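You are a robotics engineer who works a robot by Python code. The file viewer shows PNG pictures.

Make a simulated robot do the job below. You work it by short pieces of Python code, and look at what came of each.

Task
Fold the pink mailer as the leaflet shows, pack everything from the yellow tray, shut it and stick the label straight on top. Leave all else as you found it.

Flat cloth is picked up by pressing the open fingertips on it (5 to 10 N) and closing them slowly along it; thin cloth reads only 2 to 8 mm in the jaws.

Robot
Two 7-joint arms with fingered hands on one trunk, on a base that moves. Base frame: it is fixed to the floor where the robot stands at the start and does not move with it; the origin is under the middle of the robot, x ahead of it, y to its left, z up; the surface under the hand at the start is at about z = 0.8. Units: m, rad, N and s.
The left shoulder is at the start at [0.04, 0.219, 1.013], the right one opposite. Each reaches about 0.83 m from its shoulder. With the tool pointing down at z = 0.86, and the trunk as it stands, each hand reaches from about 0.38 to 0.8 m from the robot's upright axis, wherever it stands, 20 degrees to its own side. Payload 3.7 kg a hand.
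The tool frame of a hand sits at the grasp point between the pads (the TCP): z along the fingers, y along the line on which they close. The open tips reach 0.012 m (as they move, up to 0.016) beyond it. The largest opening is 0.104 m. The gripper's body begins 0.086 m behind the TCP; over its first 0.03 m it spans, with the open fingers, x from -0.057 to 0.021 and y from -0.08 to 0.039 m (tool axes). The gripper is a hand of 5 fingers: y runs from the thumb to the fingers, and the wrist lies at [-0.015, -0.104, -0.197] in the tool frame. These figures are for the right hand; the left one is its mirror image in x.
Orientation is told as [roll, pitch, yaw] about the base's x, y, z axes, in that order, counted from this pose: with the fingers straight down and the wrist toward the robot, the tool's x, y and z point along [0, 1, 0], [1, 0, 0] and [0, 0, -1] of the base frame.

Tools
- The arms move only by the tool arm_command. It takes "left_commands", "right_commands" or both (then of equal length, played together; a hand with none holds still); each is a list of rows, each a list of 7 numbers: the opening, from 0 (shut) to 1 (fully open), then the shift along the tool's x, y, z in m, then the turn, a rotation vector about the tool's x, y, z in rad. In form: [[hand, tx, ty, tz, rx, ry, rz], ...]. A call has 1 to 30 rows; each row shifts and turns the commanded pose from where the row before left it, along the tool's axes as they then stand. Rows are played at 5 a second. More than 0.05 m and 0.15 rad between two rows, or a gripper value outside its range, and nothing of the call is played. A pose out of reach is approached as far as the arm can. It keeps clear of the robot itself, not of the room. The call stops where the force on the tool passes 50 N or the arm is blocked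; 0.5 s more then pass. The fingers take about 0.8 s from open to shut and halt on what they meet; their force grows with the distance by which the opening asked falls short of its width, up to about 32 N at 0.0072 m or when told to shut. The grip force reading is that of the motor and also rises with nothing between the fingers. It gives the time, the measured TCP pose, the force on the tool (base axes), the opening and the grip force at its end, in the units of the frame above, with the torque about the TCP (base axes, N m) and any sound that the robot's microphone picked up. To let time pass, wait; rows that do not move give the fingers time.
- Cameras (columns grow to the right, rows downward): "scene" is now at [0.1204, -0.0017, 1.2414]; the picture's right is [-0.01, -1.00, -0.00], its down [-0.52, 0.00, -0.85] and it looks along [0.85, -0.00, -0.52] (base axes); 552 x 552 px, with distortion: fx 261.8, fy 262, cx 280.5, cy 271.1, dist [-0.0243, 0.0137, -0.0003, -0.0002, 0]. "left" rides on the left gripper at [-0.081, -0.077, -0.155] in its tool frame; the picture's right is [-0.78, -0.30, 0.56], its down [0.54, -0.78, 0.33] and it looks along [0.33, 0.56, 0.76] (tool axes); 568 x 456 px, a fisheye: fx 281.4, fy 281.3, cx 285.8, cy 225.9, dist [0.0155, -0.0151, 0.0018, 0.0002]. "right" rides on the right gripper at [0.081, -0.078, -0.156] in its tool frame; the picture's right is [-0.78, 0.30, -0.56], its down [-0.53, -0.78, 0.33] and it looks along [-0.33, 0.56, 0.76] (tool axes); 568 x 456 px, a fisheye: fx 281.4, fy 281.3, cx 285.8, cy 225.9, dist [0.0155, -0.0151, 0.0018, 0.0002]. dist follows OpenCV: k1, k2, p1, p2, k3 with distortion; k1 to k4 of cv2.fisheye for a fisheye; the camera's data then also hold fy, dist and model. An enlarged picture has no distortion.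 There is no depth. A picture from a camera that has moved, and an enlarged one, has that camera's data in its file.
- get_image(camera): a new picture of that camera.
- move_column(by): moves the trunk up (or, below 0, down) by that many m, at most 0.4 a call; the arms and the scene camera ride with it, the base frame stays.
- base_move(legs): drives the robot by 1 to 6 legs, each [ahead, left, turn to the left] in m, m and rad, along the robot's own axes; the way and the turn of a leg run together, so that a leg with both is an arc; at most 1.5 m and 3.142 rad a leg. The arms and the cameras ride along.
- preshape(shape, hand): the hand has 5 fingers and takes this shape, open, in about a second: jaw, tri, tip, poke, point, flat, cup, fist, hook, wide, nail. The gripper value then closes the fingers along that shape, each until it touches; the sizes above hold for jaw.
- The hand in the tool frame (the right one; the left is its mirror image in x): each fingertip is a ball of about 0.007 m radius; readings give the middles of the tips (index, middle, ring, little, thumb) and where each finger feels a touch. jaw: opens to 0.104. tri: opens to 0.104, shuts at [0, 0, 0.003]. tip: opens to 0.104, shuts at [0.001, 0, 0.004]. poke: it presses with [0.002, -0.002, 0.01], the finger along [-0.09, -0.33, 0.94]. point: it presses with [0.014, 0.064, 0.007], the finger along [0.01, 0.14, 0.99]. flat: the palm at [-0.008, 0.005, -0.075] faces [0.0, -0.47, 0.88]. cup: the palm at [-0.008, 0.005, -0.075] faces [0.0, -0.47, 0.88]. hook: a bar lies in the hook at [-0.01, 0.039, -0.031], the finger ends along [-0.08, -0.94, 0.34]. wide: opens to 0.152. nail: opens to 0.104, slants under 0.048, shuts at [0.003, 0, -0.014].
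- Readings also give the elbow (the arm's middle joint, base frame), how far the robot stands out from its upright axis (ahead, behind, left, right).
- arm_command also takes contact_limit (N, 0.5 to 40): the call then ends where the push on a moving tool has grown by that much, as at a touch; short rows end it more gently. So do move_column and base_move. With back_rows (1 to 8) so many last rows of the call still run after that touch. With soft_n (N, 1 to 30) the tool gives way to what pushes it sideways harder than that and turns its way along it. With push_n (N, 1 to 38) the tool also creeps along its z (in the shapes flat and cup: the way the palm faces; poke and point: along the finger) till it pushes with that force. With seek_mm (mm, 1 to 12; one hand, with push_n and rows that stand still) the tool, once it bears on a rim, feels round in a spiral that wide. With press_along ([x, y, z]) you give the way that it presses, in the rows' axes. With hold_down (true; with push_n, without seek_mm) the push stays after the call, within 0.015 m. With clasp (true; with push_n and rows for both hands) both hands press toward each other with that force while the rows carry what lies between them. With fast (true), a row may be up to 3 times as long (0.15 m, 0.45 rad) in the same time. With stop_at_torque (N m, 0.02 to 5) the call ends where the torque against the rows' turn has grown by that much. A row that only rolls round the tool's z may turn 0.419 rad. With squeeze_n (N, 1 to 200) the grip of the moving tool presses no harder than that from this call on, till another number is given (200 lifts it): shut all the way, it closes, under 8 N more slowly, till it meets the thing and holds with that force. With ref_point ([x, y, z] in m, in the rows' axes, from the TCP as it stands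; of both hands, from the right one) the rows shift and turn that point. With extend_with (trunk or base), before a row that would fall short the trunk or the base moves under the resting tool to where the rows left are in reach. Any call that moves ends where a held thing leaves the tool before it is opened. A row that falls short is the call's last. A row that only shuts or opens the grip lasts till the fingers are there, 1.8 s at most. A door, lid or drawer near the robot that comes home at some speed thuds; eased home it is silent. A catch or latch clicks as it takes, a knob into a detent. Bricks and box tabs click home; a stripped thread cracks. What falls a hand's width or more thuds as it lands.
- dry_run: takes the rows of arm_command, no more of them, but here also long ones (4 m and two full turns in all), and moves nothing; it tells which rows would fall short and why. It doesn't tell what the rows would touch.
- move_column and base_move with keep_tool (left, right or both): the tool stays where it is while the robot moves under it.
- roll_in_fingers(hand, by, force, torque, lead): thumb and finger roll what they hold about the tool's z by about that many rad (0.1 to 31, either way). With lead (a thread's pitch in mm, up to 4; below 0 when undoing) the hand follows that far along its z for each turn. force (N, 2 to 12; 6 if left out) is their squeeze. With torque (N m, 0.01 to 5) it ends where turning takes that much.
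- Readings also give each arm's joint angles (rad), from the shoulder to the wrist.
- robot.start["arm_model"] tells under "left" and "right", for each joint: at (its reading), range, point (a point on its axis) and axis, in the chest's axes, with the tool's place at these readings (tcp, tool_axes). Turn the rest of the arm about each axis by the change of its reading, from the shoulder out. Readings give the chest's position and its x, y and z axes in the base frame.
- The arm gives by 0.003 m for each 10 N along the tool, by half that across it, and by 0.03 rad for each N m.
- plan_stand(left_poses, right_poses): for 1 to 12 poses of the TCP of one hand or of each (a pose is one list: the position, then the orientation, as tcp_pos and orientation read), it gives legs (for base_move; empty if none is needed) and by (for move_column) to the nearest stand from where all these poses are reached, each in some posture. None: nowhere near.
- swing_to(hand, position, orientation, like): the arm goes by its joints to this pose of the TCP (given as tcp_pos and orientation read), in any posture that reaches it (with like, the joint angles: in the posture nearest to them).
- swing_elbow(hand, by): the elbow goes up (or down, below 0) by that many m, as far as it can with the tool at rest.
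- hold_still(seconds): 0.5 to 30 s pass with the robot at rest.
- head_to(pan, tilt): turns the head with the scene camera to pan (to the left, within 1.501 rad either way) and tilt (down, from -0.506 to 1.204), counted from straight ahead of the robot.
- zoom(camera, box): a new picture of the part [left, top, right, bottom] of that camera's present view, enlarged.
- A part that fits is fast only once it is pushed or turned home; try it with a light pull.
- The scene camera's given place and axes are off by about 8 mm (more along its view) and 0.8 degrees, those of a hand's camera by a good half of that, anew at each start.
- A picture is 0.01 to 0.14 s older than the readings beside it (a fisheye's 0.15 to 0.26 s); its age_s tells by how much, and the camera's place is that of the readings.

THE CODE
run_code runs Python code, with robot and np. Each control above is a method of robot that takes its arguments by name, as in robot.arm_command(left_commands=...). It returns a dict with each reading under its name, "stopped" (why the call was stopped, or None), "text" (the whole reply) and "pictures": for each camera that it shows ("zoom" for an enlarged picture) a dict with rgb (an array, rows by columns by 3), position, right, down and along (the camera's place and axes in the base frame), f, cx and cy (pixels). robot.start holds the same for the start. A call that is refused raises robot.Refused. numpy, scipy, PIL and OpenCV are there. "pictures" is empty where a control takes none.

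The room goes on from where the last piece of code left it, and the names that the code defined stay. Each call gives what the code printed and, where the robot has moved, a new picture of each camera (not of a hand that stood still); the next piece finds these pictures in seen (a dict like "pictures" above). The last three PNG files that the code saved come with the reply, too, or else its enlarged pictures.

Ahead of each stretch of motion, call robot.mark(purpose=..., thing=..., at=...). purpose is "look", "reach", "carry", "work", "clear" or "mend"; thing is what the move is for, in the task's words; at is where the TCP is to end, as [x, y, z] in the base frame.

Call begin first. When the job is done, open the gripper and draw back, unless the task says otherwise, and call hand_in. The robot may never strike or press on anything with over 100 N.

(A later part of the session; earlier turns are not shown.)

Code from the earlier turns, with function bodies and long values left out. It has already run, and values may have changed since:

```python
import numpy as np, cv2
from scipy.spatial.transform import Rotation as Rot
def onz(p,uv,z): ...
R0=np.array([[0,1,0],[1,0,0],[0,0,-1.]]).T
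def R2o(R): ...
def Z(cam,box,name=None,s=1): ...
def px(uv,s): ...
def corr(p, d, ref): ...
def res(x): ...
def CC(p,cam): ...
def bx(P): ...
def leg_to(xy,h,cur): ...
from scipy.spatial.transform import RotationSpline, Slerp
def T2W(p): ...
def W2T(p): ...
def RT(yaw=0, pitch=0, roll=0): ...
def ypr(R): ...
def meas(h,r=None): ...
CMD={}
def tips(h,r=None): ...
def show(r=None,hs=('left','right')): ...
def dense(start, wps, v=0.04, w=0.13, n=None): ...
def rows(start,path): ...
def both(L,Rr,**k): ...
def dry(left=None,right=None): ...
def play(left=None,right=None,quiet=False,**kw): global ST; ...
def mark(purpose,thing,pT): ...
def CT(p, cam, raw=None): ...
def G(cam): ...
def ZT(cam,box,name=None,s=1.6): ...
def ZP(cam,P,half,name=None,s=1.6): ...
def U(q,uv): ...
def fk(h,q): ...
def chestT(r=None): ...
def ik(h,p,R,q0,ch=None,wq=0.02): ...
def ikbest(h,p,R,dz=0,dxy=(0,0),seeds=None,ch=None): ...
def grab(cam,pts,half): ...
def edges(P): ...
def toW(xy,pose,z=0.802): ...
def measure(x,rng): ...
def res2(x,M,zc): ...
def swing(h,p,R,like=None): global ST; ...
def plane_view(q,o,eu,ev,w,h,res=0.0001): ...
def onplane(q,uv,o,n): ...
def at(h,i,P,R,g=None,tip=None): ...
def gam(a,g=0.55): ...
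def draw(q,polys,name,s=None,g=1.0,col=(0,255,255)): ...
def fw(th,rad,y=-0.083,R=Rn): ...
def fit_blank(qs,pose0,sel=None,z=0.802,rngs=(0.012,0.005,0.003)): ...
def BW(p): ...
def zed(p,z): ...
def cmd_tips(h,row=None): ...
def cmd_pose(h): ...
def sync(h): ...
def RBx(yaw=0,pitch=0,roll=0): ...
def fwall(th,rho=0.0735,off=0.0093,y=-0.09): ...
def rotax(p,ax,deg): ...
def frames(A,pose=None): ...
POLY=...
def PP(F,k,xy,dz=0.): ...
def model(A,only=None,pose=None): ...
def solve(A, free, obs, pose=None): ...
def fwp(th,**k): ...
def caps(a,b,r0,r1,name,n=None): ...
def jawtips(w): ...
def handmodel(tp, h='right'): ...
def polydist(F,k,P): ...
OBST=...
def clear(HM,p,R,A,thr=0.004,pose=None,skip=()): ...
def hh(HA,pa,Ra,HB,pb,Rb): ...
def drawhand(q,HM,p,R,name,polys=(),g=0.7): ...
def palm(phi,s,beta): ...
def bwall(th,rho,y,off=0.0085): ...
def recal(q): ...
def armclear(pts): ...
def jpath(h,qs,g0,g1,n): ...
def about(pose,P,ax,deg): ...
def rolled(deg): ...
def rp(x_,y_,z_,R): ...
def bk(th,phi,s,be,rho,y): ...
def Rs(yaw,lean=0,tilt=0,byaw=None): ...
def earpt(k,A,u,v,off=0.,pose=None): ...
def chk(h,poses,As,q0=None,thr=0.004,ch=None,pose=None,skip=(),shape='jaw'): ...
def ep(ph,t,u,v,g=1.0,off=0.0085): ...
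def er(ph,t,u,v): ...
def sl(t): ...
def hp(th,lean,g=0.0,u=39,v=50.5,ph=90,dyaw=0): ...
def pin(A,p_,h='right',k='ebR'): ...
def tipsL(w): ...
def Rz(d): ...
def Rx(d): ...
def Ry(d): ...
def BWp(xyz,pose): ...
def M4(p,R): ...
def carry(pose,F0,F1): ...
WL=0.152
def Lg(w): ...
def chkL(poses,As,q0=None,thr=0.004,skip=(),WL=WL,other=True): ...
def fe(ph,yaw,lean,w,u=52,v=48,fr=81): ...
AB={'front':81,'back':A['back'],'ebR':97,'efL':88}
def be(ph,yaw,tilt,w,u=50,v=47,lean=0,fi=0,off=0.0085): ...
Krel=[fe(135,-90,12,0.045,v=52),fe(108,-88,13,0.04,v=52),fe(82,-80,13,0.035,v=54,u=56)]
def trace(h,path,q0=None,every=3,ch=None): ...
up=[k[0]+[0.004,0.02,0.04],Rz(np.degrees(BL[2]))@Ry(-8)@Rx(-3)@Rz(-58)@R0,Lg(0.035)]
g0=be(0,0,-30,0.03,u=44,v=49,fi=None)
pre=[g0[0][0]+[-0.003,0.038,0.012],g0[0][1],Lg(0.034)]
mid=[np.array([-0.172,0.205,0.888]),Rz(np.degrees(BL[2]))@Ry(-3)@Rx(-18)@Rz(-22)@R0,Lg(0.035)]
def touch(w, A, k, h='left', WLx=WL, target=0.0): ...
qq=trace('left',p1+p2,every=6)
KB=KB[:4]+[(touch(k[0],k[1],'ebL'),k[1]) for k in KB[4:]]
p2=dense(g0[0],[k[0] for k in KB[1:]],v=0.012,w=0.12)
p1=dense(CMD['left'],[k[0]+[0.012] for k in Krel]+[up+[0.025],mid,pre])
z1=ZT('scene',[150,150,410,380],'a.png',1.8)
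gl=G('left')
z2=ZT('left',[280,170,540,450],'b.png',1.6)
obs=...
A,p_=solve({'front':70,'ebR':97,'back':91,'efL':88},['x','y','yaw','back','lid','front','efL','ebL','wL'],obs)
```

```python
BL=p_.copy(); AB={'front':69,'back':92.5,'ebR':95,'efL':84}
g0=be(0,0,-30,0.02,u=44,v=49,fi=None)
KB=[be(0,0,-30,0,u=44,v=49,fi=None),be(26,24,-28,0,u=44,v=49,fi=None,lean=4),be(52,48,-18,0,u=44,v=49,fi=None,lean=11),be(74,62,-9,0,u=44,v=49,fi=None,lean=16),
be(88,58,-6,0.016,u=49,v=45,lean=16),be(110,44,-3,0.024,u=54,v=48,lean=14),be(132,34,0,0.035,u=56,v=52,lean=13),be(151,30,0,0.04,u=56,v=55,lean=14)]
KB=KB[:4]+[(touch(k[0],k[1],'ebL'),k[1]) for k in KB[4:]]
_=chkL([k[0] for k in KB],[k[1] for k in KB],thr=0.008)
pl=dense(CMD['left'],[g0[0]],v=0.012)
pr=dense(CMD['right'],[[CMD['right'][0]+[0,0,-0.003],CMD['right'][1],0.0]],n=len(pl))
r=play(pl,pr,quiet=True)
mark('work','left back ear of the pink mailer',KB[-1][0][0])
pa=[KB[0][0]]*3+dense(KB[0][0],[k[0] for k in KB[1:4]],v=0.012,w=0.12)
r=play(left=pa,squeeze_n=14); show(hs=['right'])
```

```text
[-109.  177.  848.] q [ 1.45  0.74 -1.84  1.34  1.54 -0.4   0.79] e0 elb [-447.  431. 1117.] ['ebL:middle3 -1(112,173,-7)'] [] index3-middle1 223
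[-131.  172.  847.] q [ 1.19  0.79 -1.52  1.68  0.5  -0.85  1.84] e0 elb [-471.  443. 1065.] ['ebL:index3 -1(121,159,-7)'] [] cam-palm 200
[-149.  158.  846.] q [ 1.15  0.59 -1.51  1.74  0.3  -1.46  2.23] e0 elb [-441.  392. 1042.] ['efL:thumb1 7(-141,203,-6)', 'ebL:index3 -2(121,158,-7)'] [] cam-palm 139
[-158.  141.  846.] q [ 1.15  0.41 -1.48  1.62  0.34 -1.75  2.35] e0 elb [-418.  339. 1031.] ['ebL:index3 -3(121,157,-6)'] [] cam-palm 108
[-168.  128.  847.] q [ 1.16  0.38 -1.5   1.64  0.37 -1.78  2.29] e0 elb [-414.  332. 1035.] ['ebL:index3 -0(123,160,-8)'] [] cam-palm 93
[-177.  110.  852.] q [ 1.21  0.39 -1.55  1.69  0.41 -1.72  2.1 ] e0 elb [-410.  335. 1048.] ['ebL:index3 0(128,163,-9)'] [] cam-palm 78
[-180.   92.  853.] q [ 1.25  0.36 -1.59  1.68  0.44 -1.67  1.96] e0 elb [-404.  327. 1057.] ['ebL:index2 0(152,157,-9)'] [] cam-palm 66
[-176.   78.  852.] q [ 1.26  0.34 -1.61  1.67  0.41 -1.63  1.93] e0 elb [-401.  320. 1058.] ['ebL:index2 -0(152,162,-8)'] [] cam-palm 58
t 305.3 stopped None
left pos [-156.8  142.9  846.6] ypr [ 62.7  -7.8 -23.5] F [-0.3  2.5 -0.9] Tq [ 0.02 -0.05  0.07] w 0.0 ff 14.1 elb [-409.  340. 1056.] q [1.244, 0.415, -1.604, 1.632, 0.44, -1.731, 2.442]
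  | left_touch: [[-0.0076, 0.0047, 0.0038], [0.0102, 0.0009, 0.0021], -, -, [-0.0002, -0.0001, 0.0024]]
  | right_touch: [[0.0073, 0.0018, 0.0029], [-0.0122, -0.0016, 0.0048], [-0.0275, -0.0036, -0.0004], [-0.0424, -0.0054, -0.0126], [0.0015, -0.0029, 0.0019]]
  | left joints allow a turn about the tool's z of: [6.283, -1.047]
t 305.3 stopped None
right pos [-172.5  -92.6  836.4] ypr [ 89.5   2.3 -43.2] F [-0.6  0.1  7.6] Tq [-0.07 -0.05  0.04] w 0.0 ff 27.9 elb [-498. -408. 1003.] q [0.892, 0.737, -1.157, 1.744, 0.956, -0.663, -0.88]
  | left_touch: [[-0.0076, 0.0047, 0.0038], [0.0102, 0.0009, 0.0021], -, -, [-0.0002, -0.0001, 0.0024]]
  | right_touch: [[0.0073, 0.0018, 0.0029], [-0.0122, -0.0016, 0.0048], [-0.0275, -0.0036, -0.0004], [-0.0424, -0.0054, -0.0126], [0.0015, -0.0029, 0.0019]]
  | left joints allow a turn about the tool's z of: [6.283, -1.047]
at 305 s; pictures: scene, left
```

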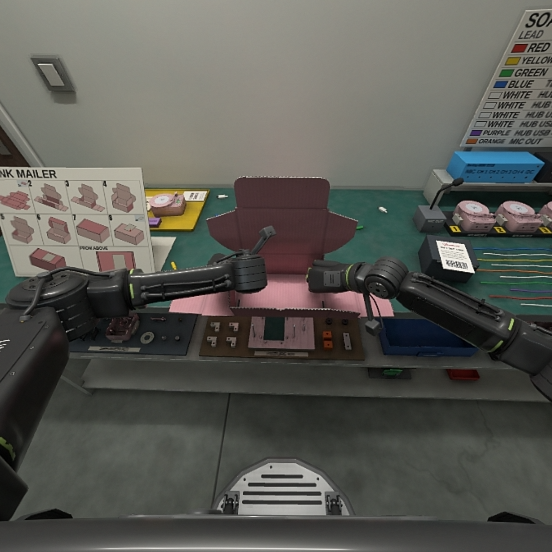

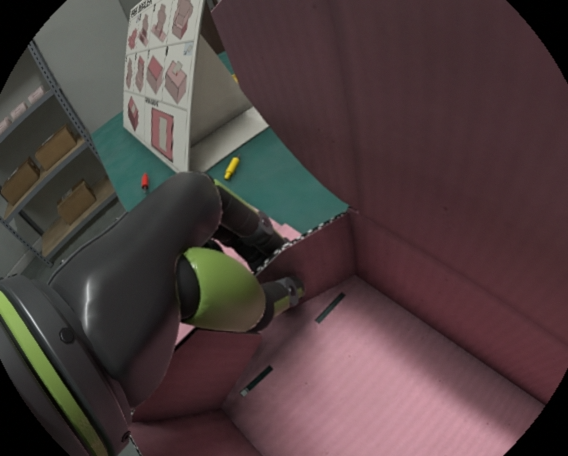

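```python
k=KB[3][0]; o=[k[0]+k[1]@[0,-0.004,0],k[1],Lg(0.012)]
pa=[o]+dense(o,[k[0] for k in KB[4:]],v=0.011,w=0.12)
r=play(left=pa); show(hs=['right'])
z2=ZT('left',[200,120,440,360],'a.png',1.6)
```

```text
t 307.9 stopped None
left pos [-176.1   78.4  850.1] ypr [ 29.8 -11.9  -7.1] F [-0.7  0.3  1.4] Tq [-0.01 -0.01  0.01] w 0.0405 ff 0.0 elb [-394.  317. 1078.] q [1.347, 0.344, -1.712, 1.679, 0.492, -1.592, 1.998]
  | left_touch: [[-0.0144, 0.0375, -0.0089], -, -, -, -]
  | right_touch: [[0.0083, 0.0007, 0.0034], [-0.0088, -0.002, 0.003], [-0.0269, -0.005, -0.0002], [-0.041, -0.0056, -0.0141], [0.0015, -0.0026, 0.0032]]
  | left joints allow a turn about the tool's z of: [1.571, -1.571]
t 307.9 stopped None
right pos [-172.3  -92.2  836.6] ypr [ 89.5   2.5 -43. ] F [0.6 2.2 9.2] Tq [-0.09 -0.04  0.05] w 0.0 ff 28.2 elb [-494. -409. 1001.] q [0.895, 0.733, -1.157, 1.742, 0.956, -0.67, -0.88]
  | left_touch: [[-0.0144, 0.0375, -0.0089], -, -, -, -]
  | right_touch: [[0.0083, 0.0007, 0.0034], [-0.0088, -0.002, 0.003], [-0.0269, -0.005, -0.0002], [-0.041, -0.0056, -0.0141], [0.0015, -0.0026, 0.0032]]
  | left joints allow a turn about the tool's z of: [1.571, -1.571]
at 308 s; pictures: scene, left, a.png
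```

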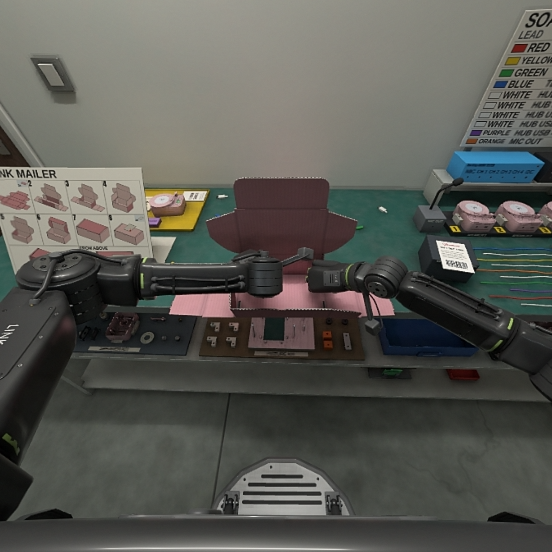

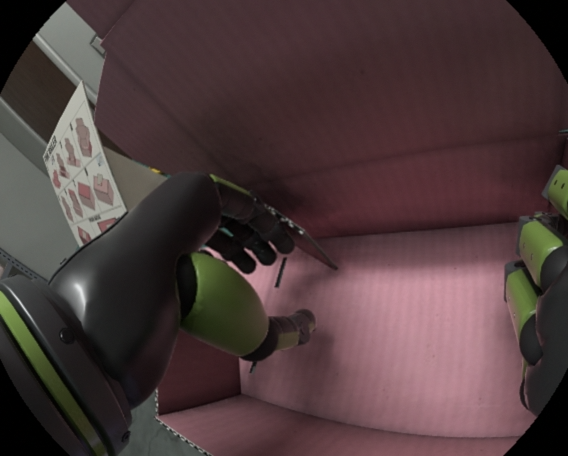

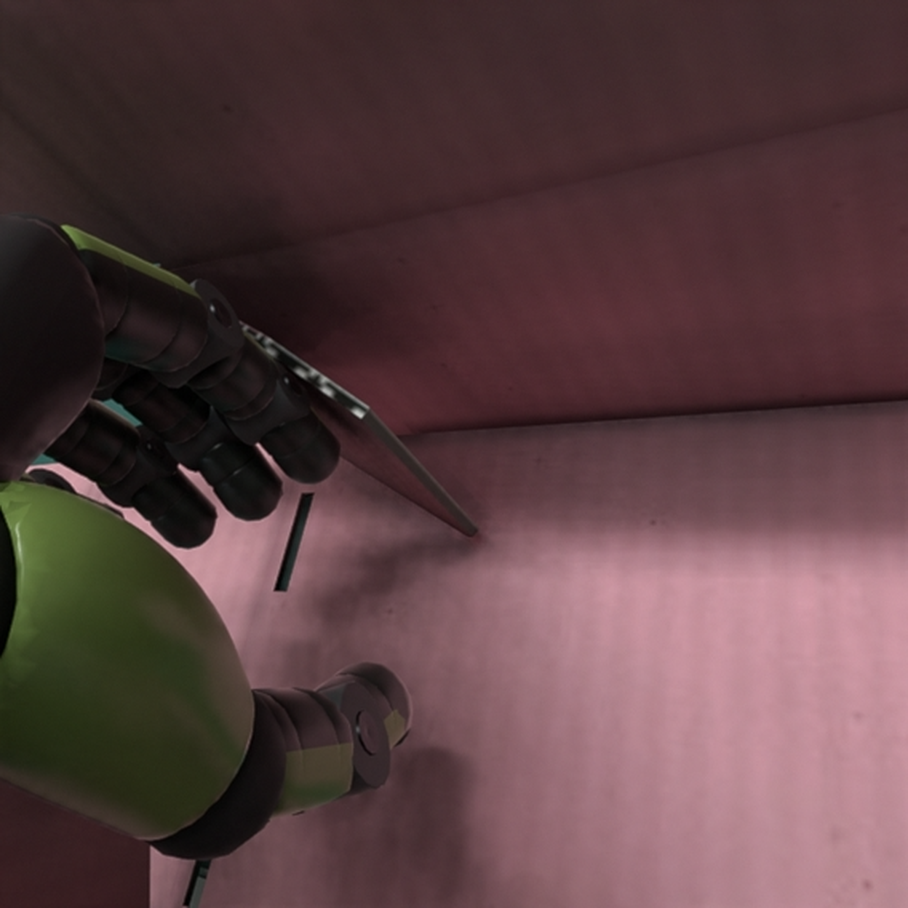

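```python
AB={'front':69,'back':92.5,'ebR':95,'efL':84,'ebL':86}
Rb=lambda: Rz(np.degrees(BL[2]))
rel=[KB[6][0],KB[5][0],touch(*be(84,46,-5,0.02,u=56,v=48,lean=15),'ebL')]
k=rel[-1]
def tipat(xyz,R,w,i=0): return [BW(xyz)-R@tipsL(w)[i],R,Lg(w)]
u1=tipat((0.012,0.128,0.905),Rb()@Ry(-18)@Rz(34)@R0,0.03)
u2=tipat((-0.07,0.095,0.912),Rb()@Ry(-28)@Rz(15)@R0,0.05)
Rfw=Rb()@Ry(-42)@R0
u3=tipat((-0.121,0.066,0.885),Rfw,0.06)
def fw(th):
    A=dict(AB,front=th); w=[PP(frames(A),'front',(-74.2-64,60),-0.0085)-Rfw@tipsL(0.06)[0],Rfw,Lg(0.06)]; return touch(w,A,'front'),A
f0=fw(64); f1=fw(80); f2=fw(91)
_=chkL(rel+[u1,u2,u3,f0[0],f1[0],f2[0]],[dict(AB,ebL=a) for a in(132,110,84)]+[AB]*4+[f1[1],f2[1]],thr=0.008)
print()
AS=dict(AB,front=83,back=89)
def sw(sig,psi,R,w,Yc,x,i,off=0.0085,fit=True):
    A=dict(AS,owL=sig,spL=psi/2,iwL=psi/2); P=[PP(frames(A),'iwL',(x,Yc),-off)-R@tipsL(w)[i],R,Lg(w)]
    return (touch(P,A,'iwL') if fit else P),A
def Rr(sig,lean,yaw=0): return Rb()@Rx(sig)@Ry(-lean)@Rz(yaw)@R0
def R2(lean,tilt=0,yaw=-90): return Rb()@Ry(-lean)@Rx(tilt)@Rz(yaw)@R0
def mix(Ra,Rb_,t): return Slerp([0,1],Rot.from_matrix([Ra,Rb_]))(t).as_matrix()
Rund=Rr(0,74); Rup=R2(52,-8)
KS=[sw(0,0,Rund,0.075,268,-64,1),sw(9,0,Rr(6,73),0.075,268,-59,1),sw(22,0,mix(Rund,Rup,0.2),0.075,270,-48,1),sw(45,0,mix(Rund,Rup,0.48),0.075,266,-38,0),sw(70,0,mix(Rund,Rup,0.78),0.075,274,-28,0),sw(90,0,Rup,0.075,277,-22,0),
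sw(91,40,R2(44,-5),0.075,268,-18,0),sw(91,90,R2(32,0),0.07,258,-14,0),sw(90,125,R2(26,0),0.052,255,-12,0),sw(90,155,R2(24,0),0.03,254,-12,0),sw(90,176,R2(24,0),0.012,253,-12,0)]
und=[KS[0][0][0]+[0,0,-0.008],Rund,Lg(0.075)]; und0=[und[0]+[-0.025,-0.012,0.004],Rr(0,72),Lg(0.075)]
via=tipat((-0.115,0.15,0.835),Rr(0,56),0.07)
q=chkL([via,und0,und]+[k[0] for k in KS],[AS]*3+[k[1] for k in KS],thr=0.008,q0=_)
```

```text
[-180.   92.  853.] q [ 1.34  0.36 -1.69  1.68  0.52 -1.63  2.03] e0 elb [-398.  325. 1079.] ['ebL:index2 0(152,157,-9)'] [] cam-palm 65
[-177.  110.  852.] q [ 1.31  0.39 -1.66  1.69  0.49 -1.68  2.17] e0 elb [-404.  334. 1070.] ['ebL:index3 0(128,163,-9)'] [] cam-palm 77
[-174.  133.  854.] q [ 1.3   0.47 -1.66  1.74  0.46 -1.65  2.21] e0 elb [-412.  355. 1070.] ['ebL:index3 -0(130,163,-8)'] [] cam-palm 98
[-192.  133.  902.] q [ 1.41  0.52 -1.68  1.9   0.49 -1.68  2.05] e0 elb [-413.  372. 1102.] [] [] cam-palm 129
[-283.  107.  900.] q [ 1.39  0.54 -1.9   2.29  0.13 -1.83  2.08] e0 elb [-418.  378. 1093.] [] [] index3-middle1 155
[-334.   87.  863.] q [ 1.3   0.39 -2.27  2.3  -0.36 -2.    2.09] e0 elb [-409.  338. 1058.] [] [] index3-index1 143
[-329.   81.  830.] q [ 1.24  0.36 -2.3   2.18 -0.39 -1.96  2.13] e0 elb [-412.  329. 1039.] ['front:middle2 7(-155,76,-16)'] [] index2-index1 136
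[-308.   81.  840.] q [ 1.29  0.38 -2.27  2.17 -0.34 -1.9   2.12] e0 elb [-409.  335. 1053.] ['front:middle2 -0(-157,76,-8)'] [] index2-index1 127
[-295.   80.  843.] q [ 1.31  0.39 -2.25  2.15 -0.32 -1.86  2.12] e0 elb [-408.  338. 1060.] ['front:middle3 -0(-138,77,-8)'] [] index2-index1 123

[-323.  171.  802.] q [ 1.17  0.52 -2.54  2.02 -0.77 -2.01  2.31] e0 elb [-441.  378. 1025.] [] [] index2-index1 222
[-285.  259.  737.] q [ 0.94  0.53 -2.54  1.41 -0.9  -2.01  2.69] e0 elb [-478.  382.  972.] [] [] index3-middle1 312
[-260.  271.  733.] q [ 0.92  0.52 -2.52  1.28 -0.89 -1.96  2.76] e0 elb [-479.  377.  967.] ['iwL:middle2 6(-77,267,-12)', 'table:middle3 -32'] [] index2-middle1 319
[-260.  271.  741.] q [ 0.95  0.53 -2.53  1.32 -0.89 -1.96  2.75] e0 elb [-476.  381.  974.] ['iwL:middle2 -0(-77,267,-4)', 'table:middle3 -24'] [] index2-middle1 317
[-256.  277.  760.] q [ 1.03  0.58 -2.57  1.43 -0.93 -1.94  2.62] e0 elb [-470.  396.  997.] ['iwL:middle2 -0(-72,268,-8)', 'table:index3 -6'] [] index2-middle1 313
[-246.  287.  789.] q [ 1.16  0.76 -2.56  1.52 -1.2  -1.71  2.52] e0 elb [-483.  442. 1039.] ['iwL:middle2 -0(-73,276,-8)'] [] index3-middle1 310
[-228.  289.  861.] q [ 1.53  1.08 -2.56  1.75 -1.57 -1.12  2.36] e0 elb [-535.  505. 1127.] ['iwL:middle2 -0(-61,295,-6)'] [] index2-middle1 293
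[-210.  245.  932.] q [ 1.96  1.16 -2.57  1.91 -1.85 -0.46  2.42] e0 elb [-560.  517. 1186.] ['iwL:index2 -0(-59,292,-8)'] [] index2-middle1 246
[-197.  187.  964.] q [ 2.15  0.93 -2.57  1.93 -2.22 -0.18  2.82] e0 elb [-519.  479. 1244.] ['iwL:index2 0(-36,286,-9)'] [] middle2-palm 191
[-195.  138.  946.] q [ 2.07  0.78 -2.45  1.91 -2.11 -0.03  2.91] e0 elb [-480.  444. 1249.] ['iwL:index3 0(-18,268,-9)'] [] middle2-palm 138
[-193.  116.  903.] q [ 2.07  0.53 -2.57  1.81 -1.91 -0.03  3.  ] e7 elb [-440.  380. 1270.] ['iwL:index3 -0(-14,258,-8)'] [] middle1-ring1 103
[-191.  114.  873.] q [ 2.    0.49 -2.57  1.75 -1.87 -0.04  3.  ] e18 elb [-427.  369. 1253.] ['efL:thumb3 6(-136,192,-13)', 'iwL:index3 0(-12,255,-9)'] [] middle1-middle1 100
[-190.  119.  854.] q [ 1.95  0.49 -2.57  1.72 -1.88 -0.05  3.  ] e22 elb [-422.  369. 1239.] ['efL:thumb3 -1(-116,189,-7)', 'ebL:thumb3 7(123,198,-9)', 'owL:thumb3 3(-7,168,-13)', 'iwL:index3 0(-12,254,-9)'] [] middle1-middle1 107
[-190.  126.  846.] q [ 1.93  0.5  -2.57  1.71 -1.9  -0.05  3.  ] e22 elb [-422.  373. 1233.] ['efL:thumb3 -3(-109,188,-5)', 'ebL:thumb3 6(116,198,-7)', 'owL:thumb3 1(-7,161,-10)', 'iwL:index3 0(-12,253,-9)'] [] middle1-middle1 119
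at 308 s; pictures: none, as the robot has not moved
```

```python
def clear(HM,p,R,A,thr=0.004,pose=None,skip=()):
    P=p+HM[0]@R.T; F=frames(A,pose); out=[]
    for k in POLY:
        if k in skip: continue
        d,Q=polydist(F,k,P); d=d-HM[1]; i=d.argmin()
        if d[i]<thr: out.append(f'{k}:{HM[2][i]} {d[i]*1000:.0f}({Q[i,0]*1000:.0f},{Q[i,1]*1000:.0f},{Q[i,2]*1000:.0f})')
    d=np.hypot(np.maximum(-0.2369+0.0274*P[:,1]-P[:,0],0),np.maximum(P[:,2]-0.7997,0))-HM[1]; i=d.argmin()
    if d[i]<thr: out.append(f'table:{HM[2][i]} {d[i]*1000:.0f}')
    for k,(lo,hi) in OBST.items():
        d=np.linalg.norm(np.maximum(np.maximum(np.array(lo)-P,P-np.array(hi)),0),axis=1)-HM[1]; i=d.argmin()
        if d[i]<0.012: out.append(f'{k}:{HM[2][i]} {d[i]*1000:.0f}')
    return out
OBST['yellow']=((-0.105,0.315,0.8),(-0.05,0.35,0.812))
u1=tipat((0.010,0.128,0.905),Rb()@Ry(-17)@Rz(25)@R0,0.03)
u2=tipat((-0.055,0.095,0.925),Rb()@Ry(-22)@Rz(-30)@R0,0.05)
Rfw=R2(48,-22)
u3=tipat((-0.128,0.100,0.893),R2(40,-15,-78),0.08,4)
def fw(th):
    A=dict(AB,front=th); w=[PP(frames(A),'front',(-74.2-64,88),-0.009)-Rfw@tipsL(0.09)[4],Rfw,Lg(0.09)]; return w,A
f0=fw(63); f1=fw(78); f2=fw(91)
Wa=[w+[0.012] for w in rel]+[u1+[0.025],u2,u3,f0[0]+[0.02],f1[0]+[0.008],f2[0]+[0.008]]
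pa=dense(CMD['left'],Wa); qq=trace('left',pa,every=4); print(dry(left=pa))
_=chkL([u1,u2,u3,f0[0],f1[0],f2[0]],[AB]*4+[f1[1],f2[1]],thr=0.008,q0=qq[8])
def sw(sig,psi,R,w,Yc,x,i,off=0.009,fit=False):
    A=dict(AS,owL=sig,spL=psi/2,iwL=psi/2); P=[PP(frames(A),'iwL',(x,Yc),-off)-R@tipsL(w)[i],R,Lg(w)]
    return (touch(P,A,'iwL') if fit else P),A
Rund=R2(74,-20)
KS=[sw(0,0,Rund,0.09,270,-63,4,fit=True),sw(10,0,R2(73,-19),0.09,271,-58,4,fit=True),sw(26,0,R2(69,-18),0.09,272,-48,4,fit=True),sw(50,0,R2(62,-14),0.08,274,-40,4,fit=True),sw(72,0,R2(55,-12),0.06,276,-34,4,fit=True),sw(90,0,R2(48,-12),0.05,277,-28,4,fit=True),
sw(91,45,R2(38,-16),0.035,262,-20,4),sw(91,88,R2(28,-4),0.014,246,-12,4),sw(91,100,R2(26,6),0.06,266,-14,0,0.0085),sw(90,128,R2(24,4),0.056,260,-12,0,0.0085),sw(90,155,R2(22,2),0.03,256,-10,0,0.0085),sw(90,176,R2(22,0),0.012,253,-10,0,0.0085)]
und=[KS[0][0][0]+[0,0,-0.007],Rund,Lg(0.09)]; und0=[und[0]+[-0.026,-0.012,0.004],R2(72,-20),Lg(0.09)]
via=tipat((-0.108,0.16,0.845),R2(56,-21),0.09,4)
pb=dense(f2[0],[via,und0,und+[0.012]]); pc=dense(und,[k[0] for k in KS],v=0.015)
print(len(pb),len(pc)); qq2=trace('left',[f2[0]]+pb+pc,q0=qq[-1],every=4)
_=chkL([via,und0,und]+[k[0] for k in KS],[AS]*3+[k[1] for k in KS],thr=0.008,q0=qq[-1])
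```

```text
0 [-180.   89.  853.] [ 1.34  0.36 -1.7   1.68  0.51 -1.62  2.02] e0 [-398.  324. 1079.] []
4 [-174.  134.  855.] [ 1.31  0.47 -1.66  1.75  0.45 -1.64  2.19] e0 [-413.  358. 1072.] []
8 [-206.  137.  907.] [ 1.47  0.65 -1.75  2.04  0.43 -1.49  1.83] e0 [-430.  406. 1119.] []
12 [-243.  133.  918.] [ 1.56  0.83 -1.87  2.22  0.33 -1.16  1.48] e0 [-465.  452. 1141.] []
16 [-278.  122.  919.] [ 1.61  0.97 -1.99  2.31  0.18 -0.79  1.15] e0 [-499.  482. 1150.] []
20 [-309.   84.  914.] [ 1.59  0.99 -2.06  2.31 -0.08 -0.46  0.93] e0 [-505.  486. 1145.] []
24 [-311.   55.  869.] [ 1.27  0.96 -1.87  2.11 -0.48 -0.09  0.73] e0 [-506.  479. 1087.] []
28 [-282.   54.  880.] [ 1.33  0.92 -1.86  2.03 -0.45 -0.02  0.75] e0 [-494.  472. 1095.] []
every row is in reach
left fingertips at the last pose, as now bent (base frame): [[0.374, 0.014, 0.88], [0.384, 0.009, 0.892], [0.391, 0.007, 0.907], [0.393, 0.009, 0.926], [0.408, 0.055, 0.871]]
[-195.  137.  902.] q [ 1.44  0.58 -1.71  1.95  0.47 -1.58  1.93] e0 elb [-421.  389. 1110.] ['efL:thumb3 2(-145,187,9)'] [] cam-palm 139
[-261.  130.  919.] q [ 1.62  0.91 -1.94  2.27  0.33 -0.94  1.27] e0 elb [-484.  470. 1153.] [] [] index2-middle1 152
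[-313.   70.  911.] q [ 1.59  0.97 -2.07  2.26 -0.16 -0.3   0.84] e0 elb [-501.  483. 1145.] [] [] middle3-palm 100
[-311.   55.  869.] q [ 1.27  0.96 -1.86  2.11 -0.43 -0.08  0.67] e0 elb [-507.  480. 1085.] ['front:thumb3 6(-137,88,-16)'] [] ring3-palm 82
[-296.   54.  877.] q [ 1.31  0.94 -1.86  2.07 -0.41 -0.05  0.69] e0 elb [-500.  476. 1092.] ['front:thumb3 -0(-138,88,-9)'] [] ring3-palm 74
[-282.   54.  880.] q [ 1.33  0.92 -1.86  2.03 -0.4  -0.02  0.7 ] e0 elb [-495.  472. 1095.] ['front:thumb3 -0(-138,88,-9)'] [] ring3-palm 67
8 29
0 [-282.   54.  880.] [ 1.33  0.92 -1.86  2.03 -0.45 -0.02  0.75] e0 [-494.  472. 1095.] []
4 [-300.  192.  814.] [ 0.26  1.14 -0.89  1.87 -0.27  0.41 -0.09] e0 [-645.  513. 1013.] []
8 [-263.  235.  788.] [ 0.2   1.02 -0.77  1.58 -0.25  0.65 -0.31] e0 [-644.  494.  980.] []
12 [-251.  232.  845.] [ 0.32  1.15 -0.82  1.75 -0.26  0.51 -0.1 ] e0 [-635.  514. 1018.] []
16 [-239.  210.  897.] [ 0.67  1.23 -1.08  1.91 -0.44  0.32  0.32] e0 [-611.  524. 1060.] []
20 [-229.  173.  941.] [ 1.41  1.2  -1.76  2.02 -0.77  0.13  0.97] e0 [-563.  519. 1125.] []
24 [-220.  121.  965.] [ 1.92  0.94 -2.24  2.01 -0.66  0.01  1.25] e0 [-502.  478. 1207.] []
28 [-209.   70.  944.] [ 1.8   0.78 -2.11  1.83 -0.54  0.16  1.32] e0 [-459.  441. 1193.] []
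32 [-196.   83.  899.] [ 2.04  0.44 -2.5   1.71 -0.41  0.13  1.61] e0 [-425.  355. 1267.] []
36 [-189.  116.  857.] [ 1.9   0.51 -2.44  1.6  -0.56  0.25  1.68] e0 [-420.  373. 1227.] []
37 [-188.  125.  846.] [ 1.82  0.58 -2.36  1.56 -0.56  0.31  1.59] e0 [-425.  392. 1203.] []
[-308.  126.  857.] q [ 0.8   1.16 -1.4   2.07 -0.45  0.13  0.39] e0 elb [-588.  514. 1052.] [] [] ring3-index1 142
[-289.  223.  792.] q [ 0.2   1.1  -0.85  1.7  -0.11  0.56 -0.4 ] e0 elb [-650.  507.  999.] [] [] ring3-index1 234
[-263.  235.  788.] q [ 0.27  1.05 -0.86  1.58 -0.14  0.64 -0.38] e0 elb [-636.  499.  989.] ['iwL:thumb3 7(-74,276,-16)', 'table:thumb3 5'] [] ring3-index1 241
[-263.  235.  795.] q [ 0.27  1.07 -0.86  1.6  -0.14  0.63 -0.37] e0 elb [-637.  501.  993.] ['iwL:thumb3 -0(-74,276,-9)', 'table:thumb3 5'] [] ring3-index1 239
[-257.  235.  822.] q [ 0.31  1.13 -0.87  1.69 -0.14  0.56 -0.3 ] e0 elb [-635.  510. 1011.] ['iwL:thumb3 -0(-74,280,-8)'] [] ring3-index1 234
[-246.  226.  864.] q [ 0.49  1.2  -0.98  1.8  -0.21  0.44 -0.06] e0 elb [-623.  520. 1040.] ['iwL:thumb2 -0(-75,287,-9)'] [] ring3-middle1 220
[-234.  192.  922.] q [ 1.12  1.25 -1.51  1.98 -0.43  0.19  0.48] e0 elb [-585.  525. 1099.] ['iwL:thumb2 0(-66,292,-9)'] [] index3-middle1 191
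[-224.  151.  955.] q [ 1.79  1.08 -2.14  2.03 -0.31  0.03  0.7 ] e0 elb [-531.  503. 1175.] ['iwL:thumb3 0(-34,276,-9)'] [] middle2-palm 164
[-217.  108.  967.] q [ 1.96  0.88 -2.27  1.99 -0.17  0.01  0.84] e0 elb [-490.  465. 1219.] ['iwL:thumb3 0(-28,277,-9)'] [] middle2-palm 129
[-209.   70.  942.] q [ 1.86  0.74 -2.21  1.82 -0.09  0.15  0.92] e0 elb [-456.  433. 1209.] ['iwL:thumb3 0(-20,262,-9)'] [] middle2-palm 91
[-197.   72.  902.] q [ 2.    0.47 -2.47  1.71  0.03  0.14  1.13] e0 elb [-425.  363. 1257.] ['iwL:index3 -2(-18,275,-7)'] [] middle1-ring1 75
[-194.  102.  895.] q [ 2.09  0.39 -2.57  1.72 -0.61  0.14  1.87] e0 elb [-426.  342. 1282.] ['owL:thumb3 7(-13,213,-12)', 'spL:thumb3 7(-13,200,-16)', 'iwL:index3 0(-14,266,-9)'] [] middle1-ring1 84
[-191.  113.  870.] q [ 1.97  0.48 -2.48  1.65 -0.63  0.21  1.79] e0 elb [-422.  365. 1246.] ['efL:thumb3 6(-135,190,-14)', 'iwL:index3 0(-12,260,-9)'] [] middle1-middle1 94
[-188.  118.  852.] q [ 1.86  0.53 -2.4   1.58 -0.62  0.28  1.71] e0 elb [-421.  379. 1217.] ['efL:thumb3 -1(-115,191,-6)', 'ebL:thumb3 5(123,197,-8)', 'owL:thumb3 2(-5,167,-11)', 'iwL:index3 0(-10,256,-9)'] [] middle1-middle1 104
[-188.  125.  846.] q [ 1.81  0.59 -2.33  1.56 -0.62  0.32  1.63] e0 elb [-426.  394. 1200.] ['efL:thumb3 -2(-108,190,-4)', 'ebL:thumb3 4(116,196,-6)', 'owL:thumb3 0(-5,160,-10)', 'iwL:index3 0(-10,253,-9)'] [] middle1-middle1 118
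at 308 s; pictures: scene
```

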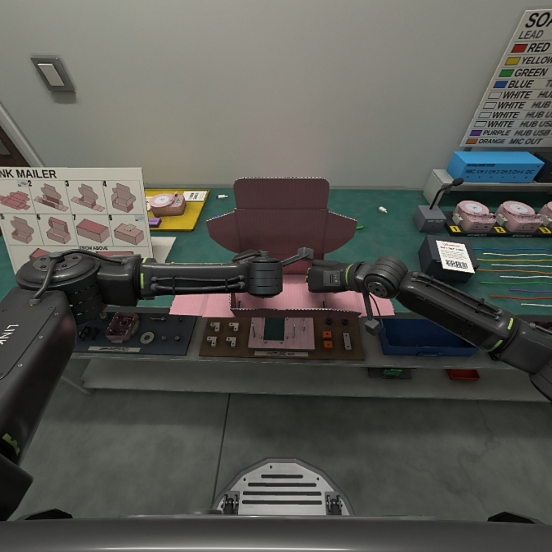

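```python
ST=robot.hold_still(seconds=4)
u1=tipat((0.016,0.128,0.912),Rb()@Ry(-17)@Rz(25)@R0,0.025)
Wa=[w+[0.012] for w in rel]+[u1+[0.02],u2,u3,f0[0]+[0.02],f1[0]+[0.008],f2[0]+[0.008]]
pa=dense(CMD['left'],Wa)
print([c for w in pa[4:] for c in clear(handmodel(jawtips(WL*w[2]),'left'),w[0],w[1],AB,0.003,None,('front',))], len(pa))
mark('work','front wall of the pink mailer',f2[0][0])
r=play(left=pa); show(hs=['right'])
z1=ZT('scene',[150,150,410,380],'a.png',1.8)
```

```text
['ebL:index3 2(132,163,-10)', 'ebL:index3 3(153,164,-11)'] 29
t 318.2 stopped None
left pos [-282.1   53.7  879.3] ypr [-107.5  -14.5   50.1] F [-1.2  0.   0.2] Tq [0.01 0.01 0.04] w 0.0895 ff 0.0 elb [-495.  469. 1096.] q [1.323, 0.925, -1.859, 2.033, -0.466, -0.031, 0.766]
  | left_touch: [-, -, -, -, [0.0053, -0.0584, 0.0083]]
  | right_touch: [[0.0057, 0.0002, 0.0027], [-0.012, -0.0011, 0.0027], [-0.0277, -0.0045, 0.0003], -, [-0.0009, -0.0033, 0.0033]]
  | left joints allow a turn about the tool's z of: [4.014, -2.618]
t 318.2 stopped None
right pos [-172.4  -93.1  835. ] ypr [ 89.6   2.8 -42.8] F [-0.5  0.3  7.8] Tq [-0.05  0.02  0.02] w 0.0 ff 28.0 elb [-492. -408. 1006.] q [0.892, 0.731, -1.162, 1.733, 0.958, -0.665, -0.887]
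  | left_touch: [-, -, -, -, [0.0053, -0.0584, 0.0083]]
  | right_touch: [[0.0057, 0.0002, 0.0027], [-0.012, -0.0011, 0.0027], [-0.0277, -0.0045, 0.0003], -, [-0.0009, -0.0033, 0.0033]]
  | left joints allow a turn about the tool's z of: [4.014, -2.618]
at 318 s; pictures: scene, left, a.png
```

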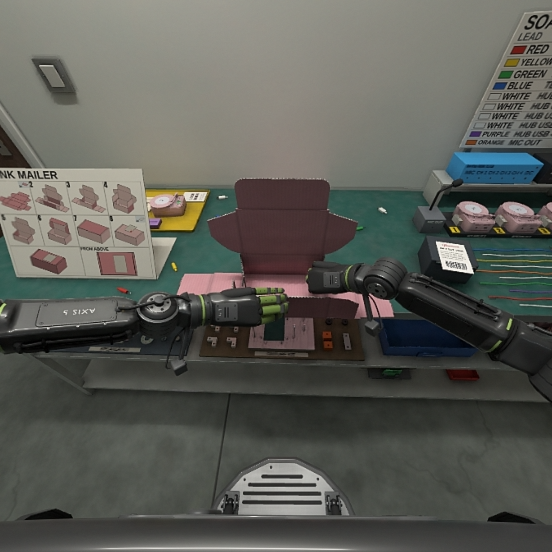

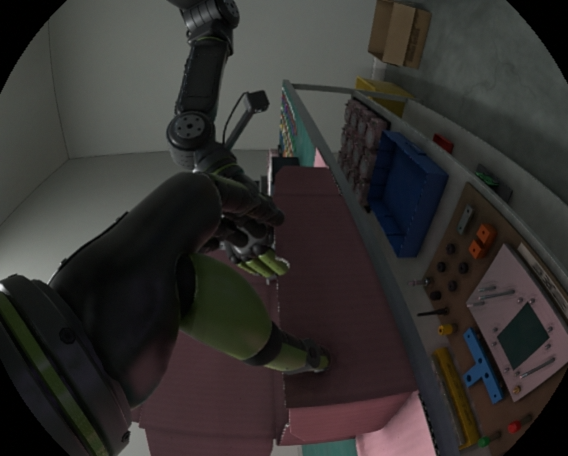

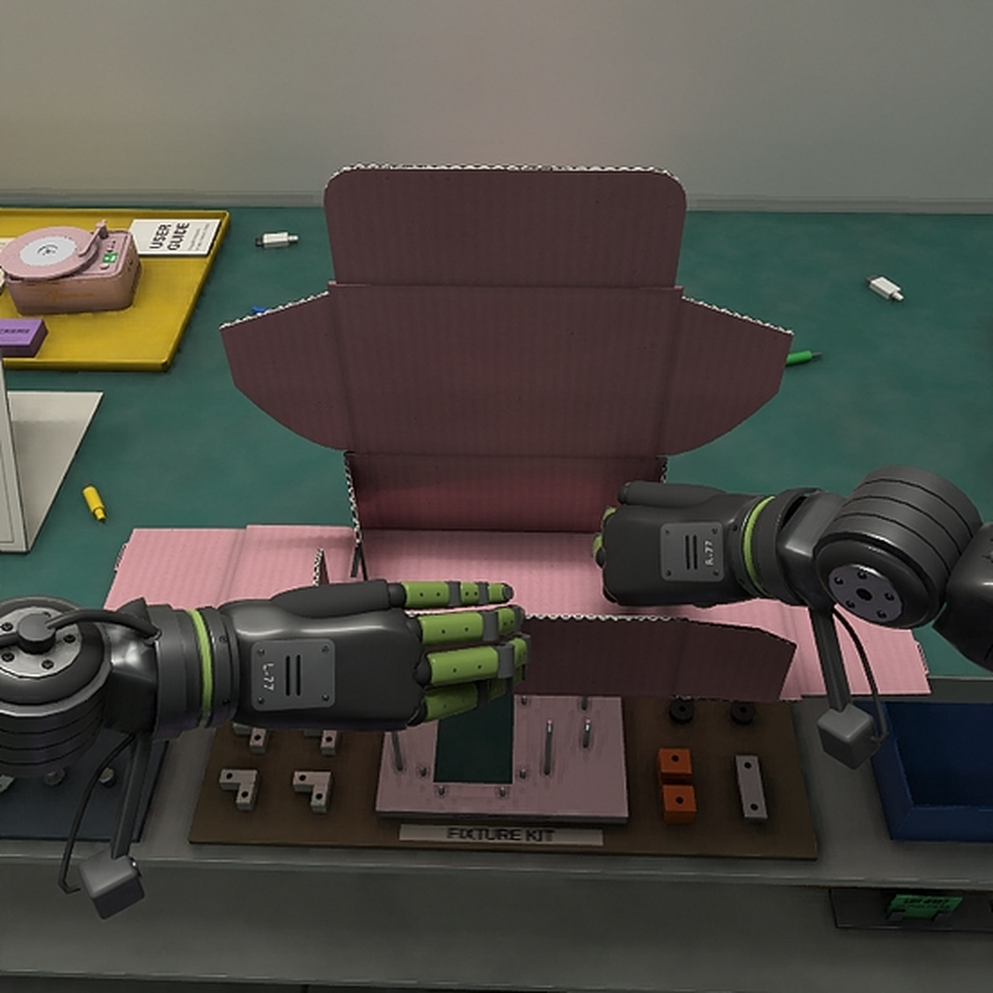

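```python
obs=[(z1,(793,334),'wR',(268.4,-180.5)),(z1,(219,328),'wL',(268.4,180.5)),(z1,(345,453),'back',(157,115.3)),(z1,(666,457),'back',(157,-115.3)),
(z1,(133,529),'iwL',(69.9,288.6)),(z1,(247,525),'owL',(75.4,201.5)),(z1,(930,692),'iwR',(-69.9,-288.6)),(z1,(800,697),'owR',(-75.4,-201.5)),(z1,(796,644),'efR',(-138.8,-184.4)),(z1,(320,548),'efL',(-138.8,184.4)),(z1,(359,544),'ebL',(138.8,184.4))]
A,p_=solve({'front':90,'ebR':95,'back':92,'efL':84,'ebL':92},['x','y','yaw','back','front','efL','ebL'],obs)
BL=p_.copy()
Rund=R2(74,-20)
k0=sw(0,0,Rund,0.09,270,-63,4,fit=True)[0]
und=[k0[0]+[0,0,-0.007],Rund,Lg(0.09)]; und0=[und[0]+[-0.024,-0.010,0.003],R2(72,-20),Lg(0.09)]
via=tipat((-0.108,0.155,0.848),R2(56,-21),0.09,4); b1=[CMD['left'][0]+[-0.014,0.006,-0.002],CMD['left'][1],Lg(0.09)]
pl=dense(CMD['left'],[b1+[0.007],via+[0.03],und0+[0.035]])
H=BW((0.0742,-0.115,0.801)); wr=about(CMD['right'],H,Rb()@[0,1,0],3.8); wr[0]=wr[0]+[0,0,0.0005]
pr=dense(CMD['right'],[wr],n=len(pl)); print(wr[0]-CMD['right'][0],dry(pl,pr))
mark('reach','left side wall of the pink mailer',und[0])
r=play(pl,pr)
z1=ZT('scene',[150,150,410,380],'a.png',1.8)
```

```text
{'x': -183.0, 'y': 11.7, 'yaw': -1.1, 'back': 93.0, 'front': 85.8, 'efL': 84.5, 'ebL': 104.0} res mm [0.1 0.8 1.3 0.2 1.1 0.2 0.2 0.7 0.6 0.7 1.2]
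[ 2.08535599e-03 -3.93591693e-05  4.53091759e-03] every row is in reach
left fingertips at the last pose, as now bent (base frame): [[0.41, 0.155, 0.79], [0.415, 0.153, 0.806], [0.418, 0.153, 0.823], [0.411, 0.163, 0.842], [0.476, 0.237, 0.784]]
right fingertips at the last pose, as now bent (base frame): [[0.449, -0.135, 0.828], [0.462, -0.142, 0.84], [0.471, -0.147, 0.854], [0.473, -0.147, 0.871], [0.448, -0.149, 0.834]]
t 321.1 stopped None
left pos [-283.9  223.   790.6] ypr [-110.1   -6.2   73.1] F [ 0.3  0.5 -0.3] Tq [-0.    0.01  0.02] w 0.0899 ff 0.1 elb [-660.  498.  985.] q [0.099, 1.042, -0.689, 1.688, -0.302, 0.59, -0.251]
right pos [-170.8  -93.3  837.9] ypr [ 90.    2.8 -39.3] F [-1.5  0.8  3.6] Tq [-0.03  0.01  0.05] w 0.0 ff 27.8 elb [-486. -402. 1012.] q [0.941, 0.721, -1.169, 1.696, 1.073, -0.717, -0.929]
  | right_touch: [[0.0081, 0.0007, 0.0029], [-0.01, -0.002, 0.0029], [-0.0268, -0.0054, 0.0], -, [0.0002, -0.0032, 0.0028]]
  | left joints allow a turn about the tool's z of: [0.698, -2.618]
  | right joints allow a turn about the tool's z of: [1.571, -3.491]
at 321 s; pictures: scene, right, left, a.png
```

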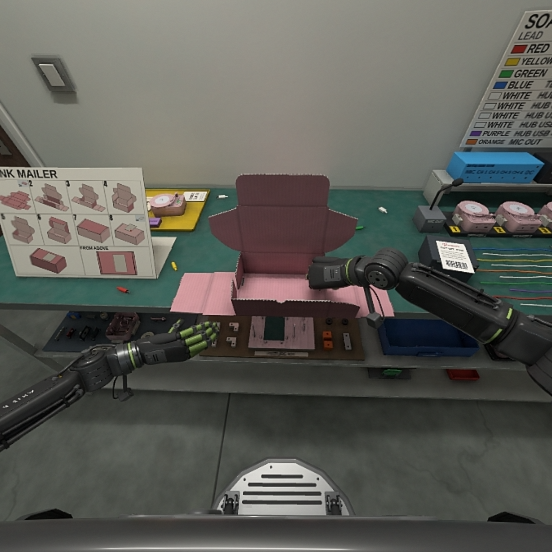

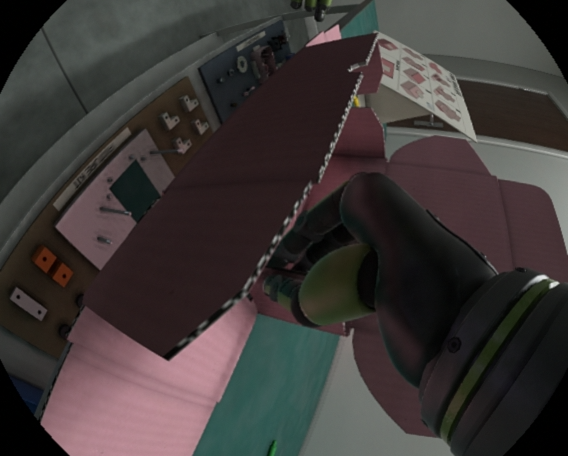

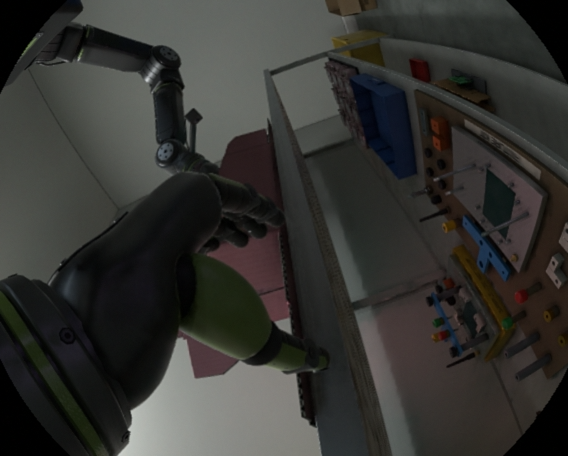

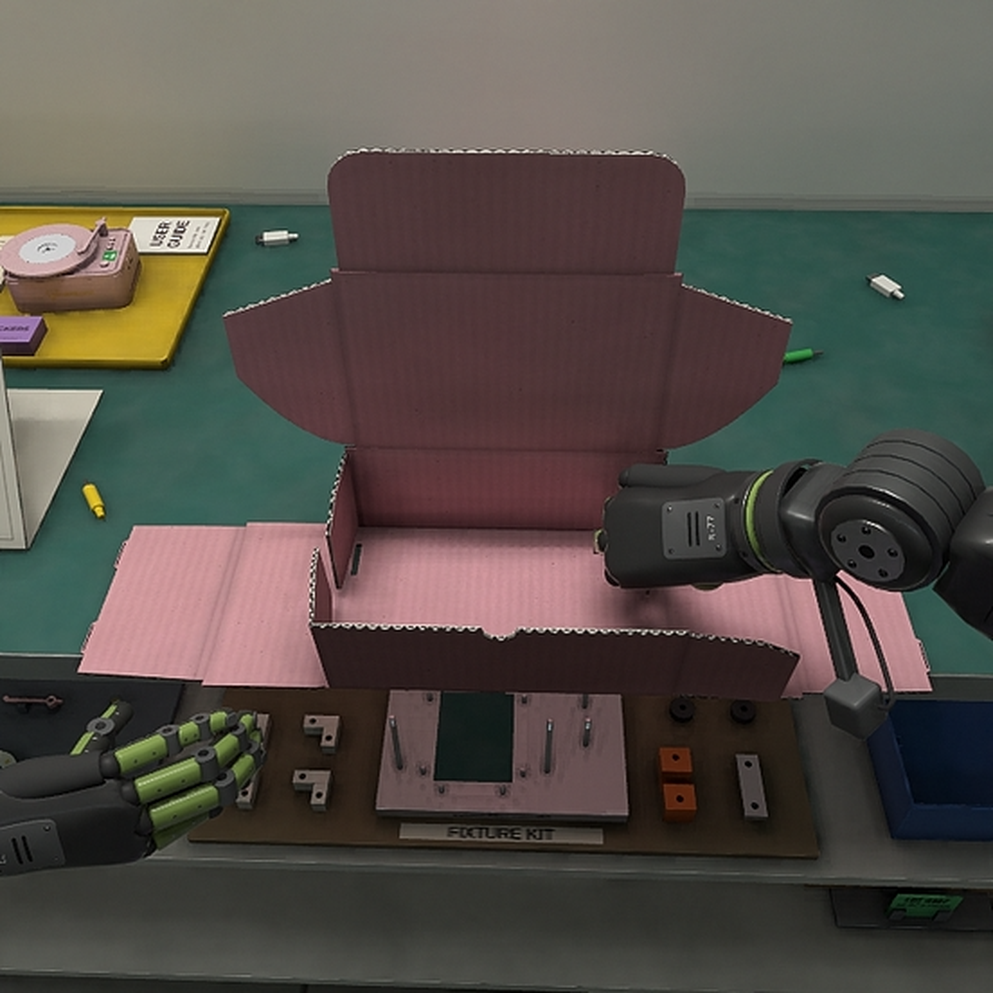

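```python
z2=ZT('left',[250,310,390,450],'b.png',1.6)
obs=[(z1,(792,321),'wR',(268.4,-180.5)),(z1,(223,316),'wL',(268.4,180.5)),(z1,(346,446),'back',(157,115.3)),(z1,(667,450),'back',(157,-115.3)),
(z1,(134,526),'iwL',(69.9,288.6)),(z1,(247,522),'owL',(75.4,201.5)),(z1,(79,671),'iwL',(-69.9,288.6)),(z1,(203,684),'owL',(-75.4,201.5)),(z1,(931,690),'iwR',(-69.9,-288.6)),(z1,(803,695),'owR',(-75.4,-201.5)),(z1,(798,655),'efR',(-138.8,-184.4)),(z1,(316,549),'efL',(-138.8,184.4)),(z1,(325,536),'ebL',(138.8,184.4)),(z1,(310,623),'front',(-156.7,115.3)),(z1,(501,636),'front',(-146,0)),(z1,(359,544),'base',(53.7,111.5)),(z1,(355,574),'base',(23.6,111.5))]
A,p_=solve({'front':84,'ebR':95,'back':89,'efL':84,'ebL':82},['x','y','yaw','back','lid','front','efL','ebL','roll','dz'],obs)
for uv in[(40,653),(80,655),(960,678)]: print('edge',onz(z1,px(uv,1.8),0.7997).round(4))
F=frames(A,p_); print(PP(F,'iwL',(-69.9,270)),tips('left')[4])
draw(z1,model(A,pose=p_),'a.png'); draw(z2,model(A,['iwL'],pose=p_)+[np.array([[-0.2369+0.0274*y,y,0.7997] for y in(0.2,0.35)])],'b.png',g=0.5)
```

```text
{'x': -182.3, 'y': 11.4, 'yaw': -1.3, 'back': 90.7, 'lid': -1.0, 'front': 81.1, 'efL': 83.1, 'ebL': 84.4, 'roll': 0.1, 'dz': -0.4} res mm [0.6 0.7 0.8 1.  1.4 0.8 2.1 0.4 0.8 0.8 3.6 1.2 0.9 1.9 1.4 0.1 0.6]
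edge [-0.2272  0.3342  0.7997]
edge [-0.2289  0.3057  0.7997]
edge [-0.2477 -0.2985  0.7997]
[-0.24607134  0.28292819  0.80092095] [-0.26360062  0.27103247  0.78384684]
at 321 s; pictures: a.png, b.png
```

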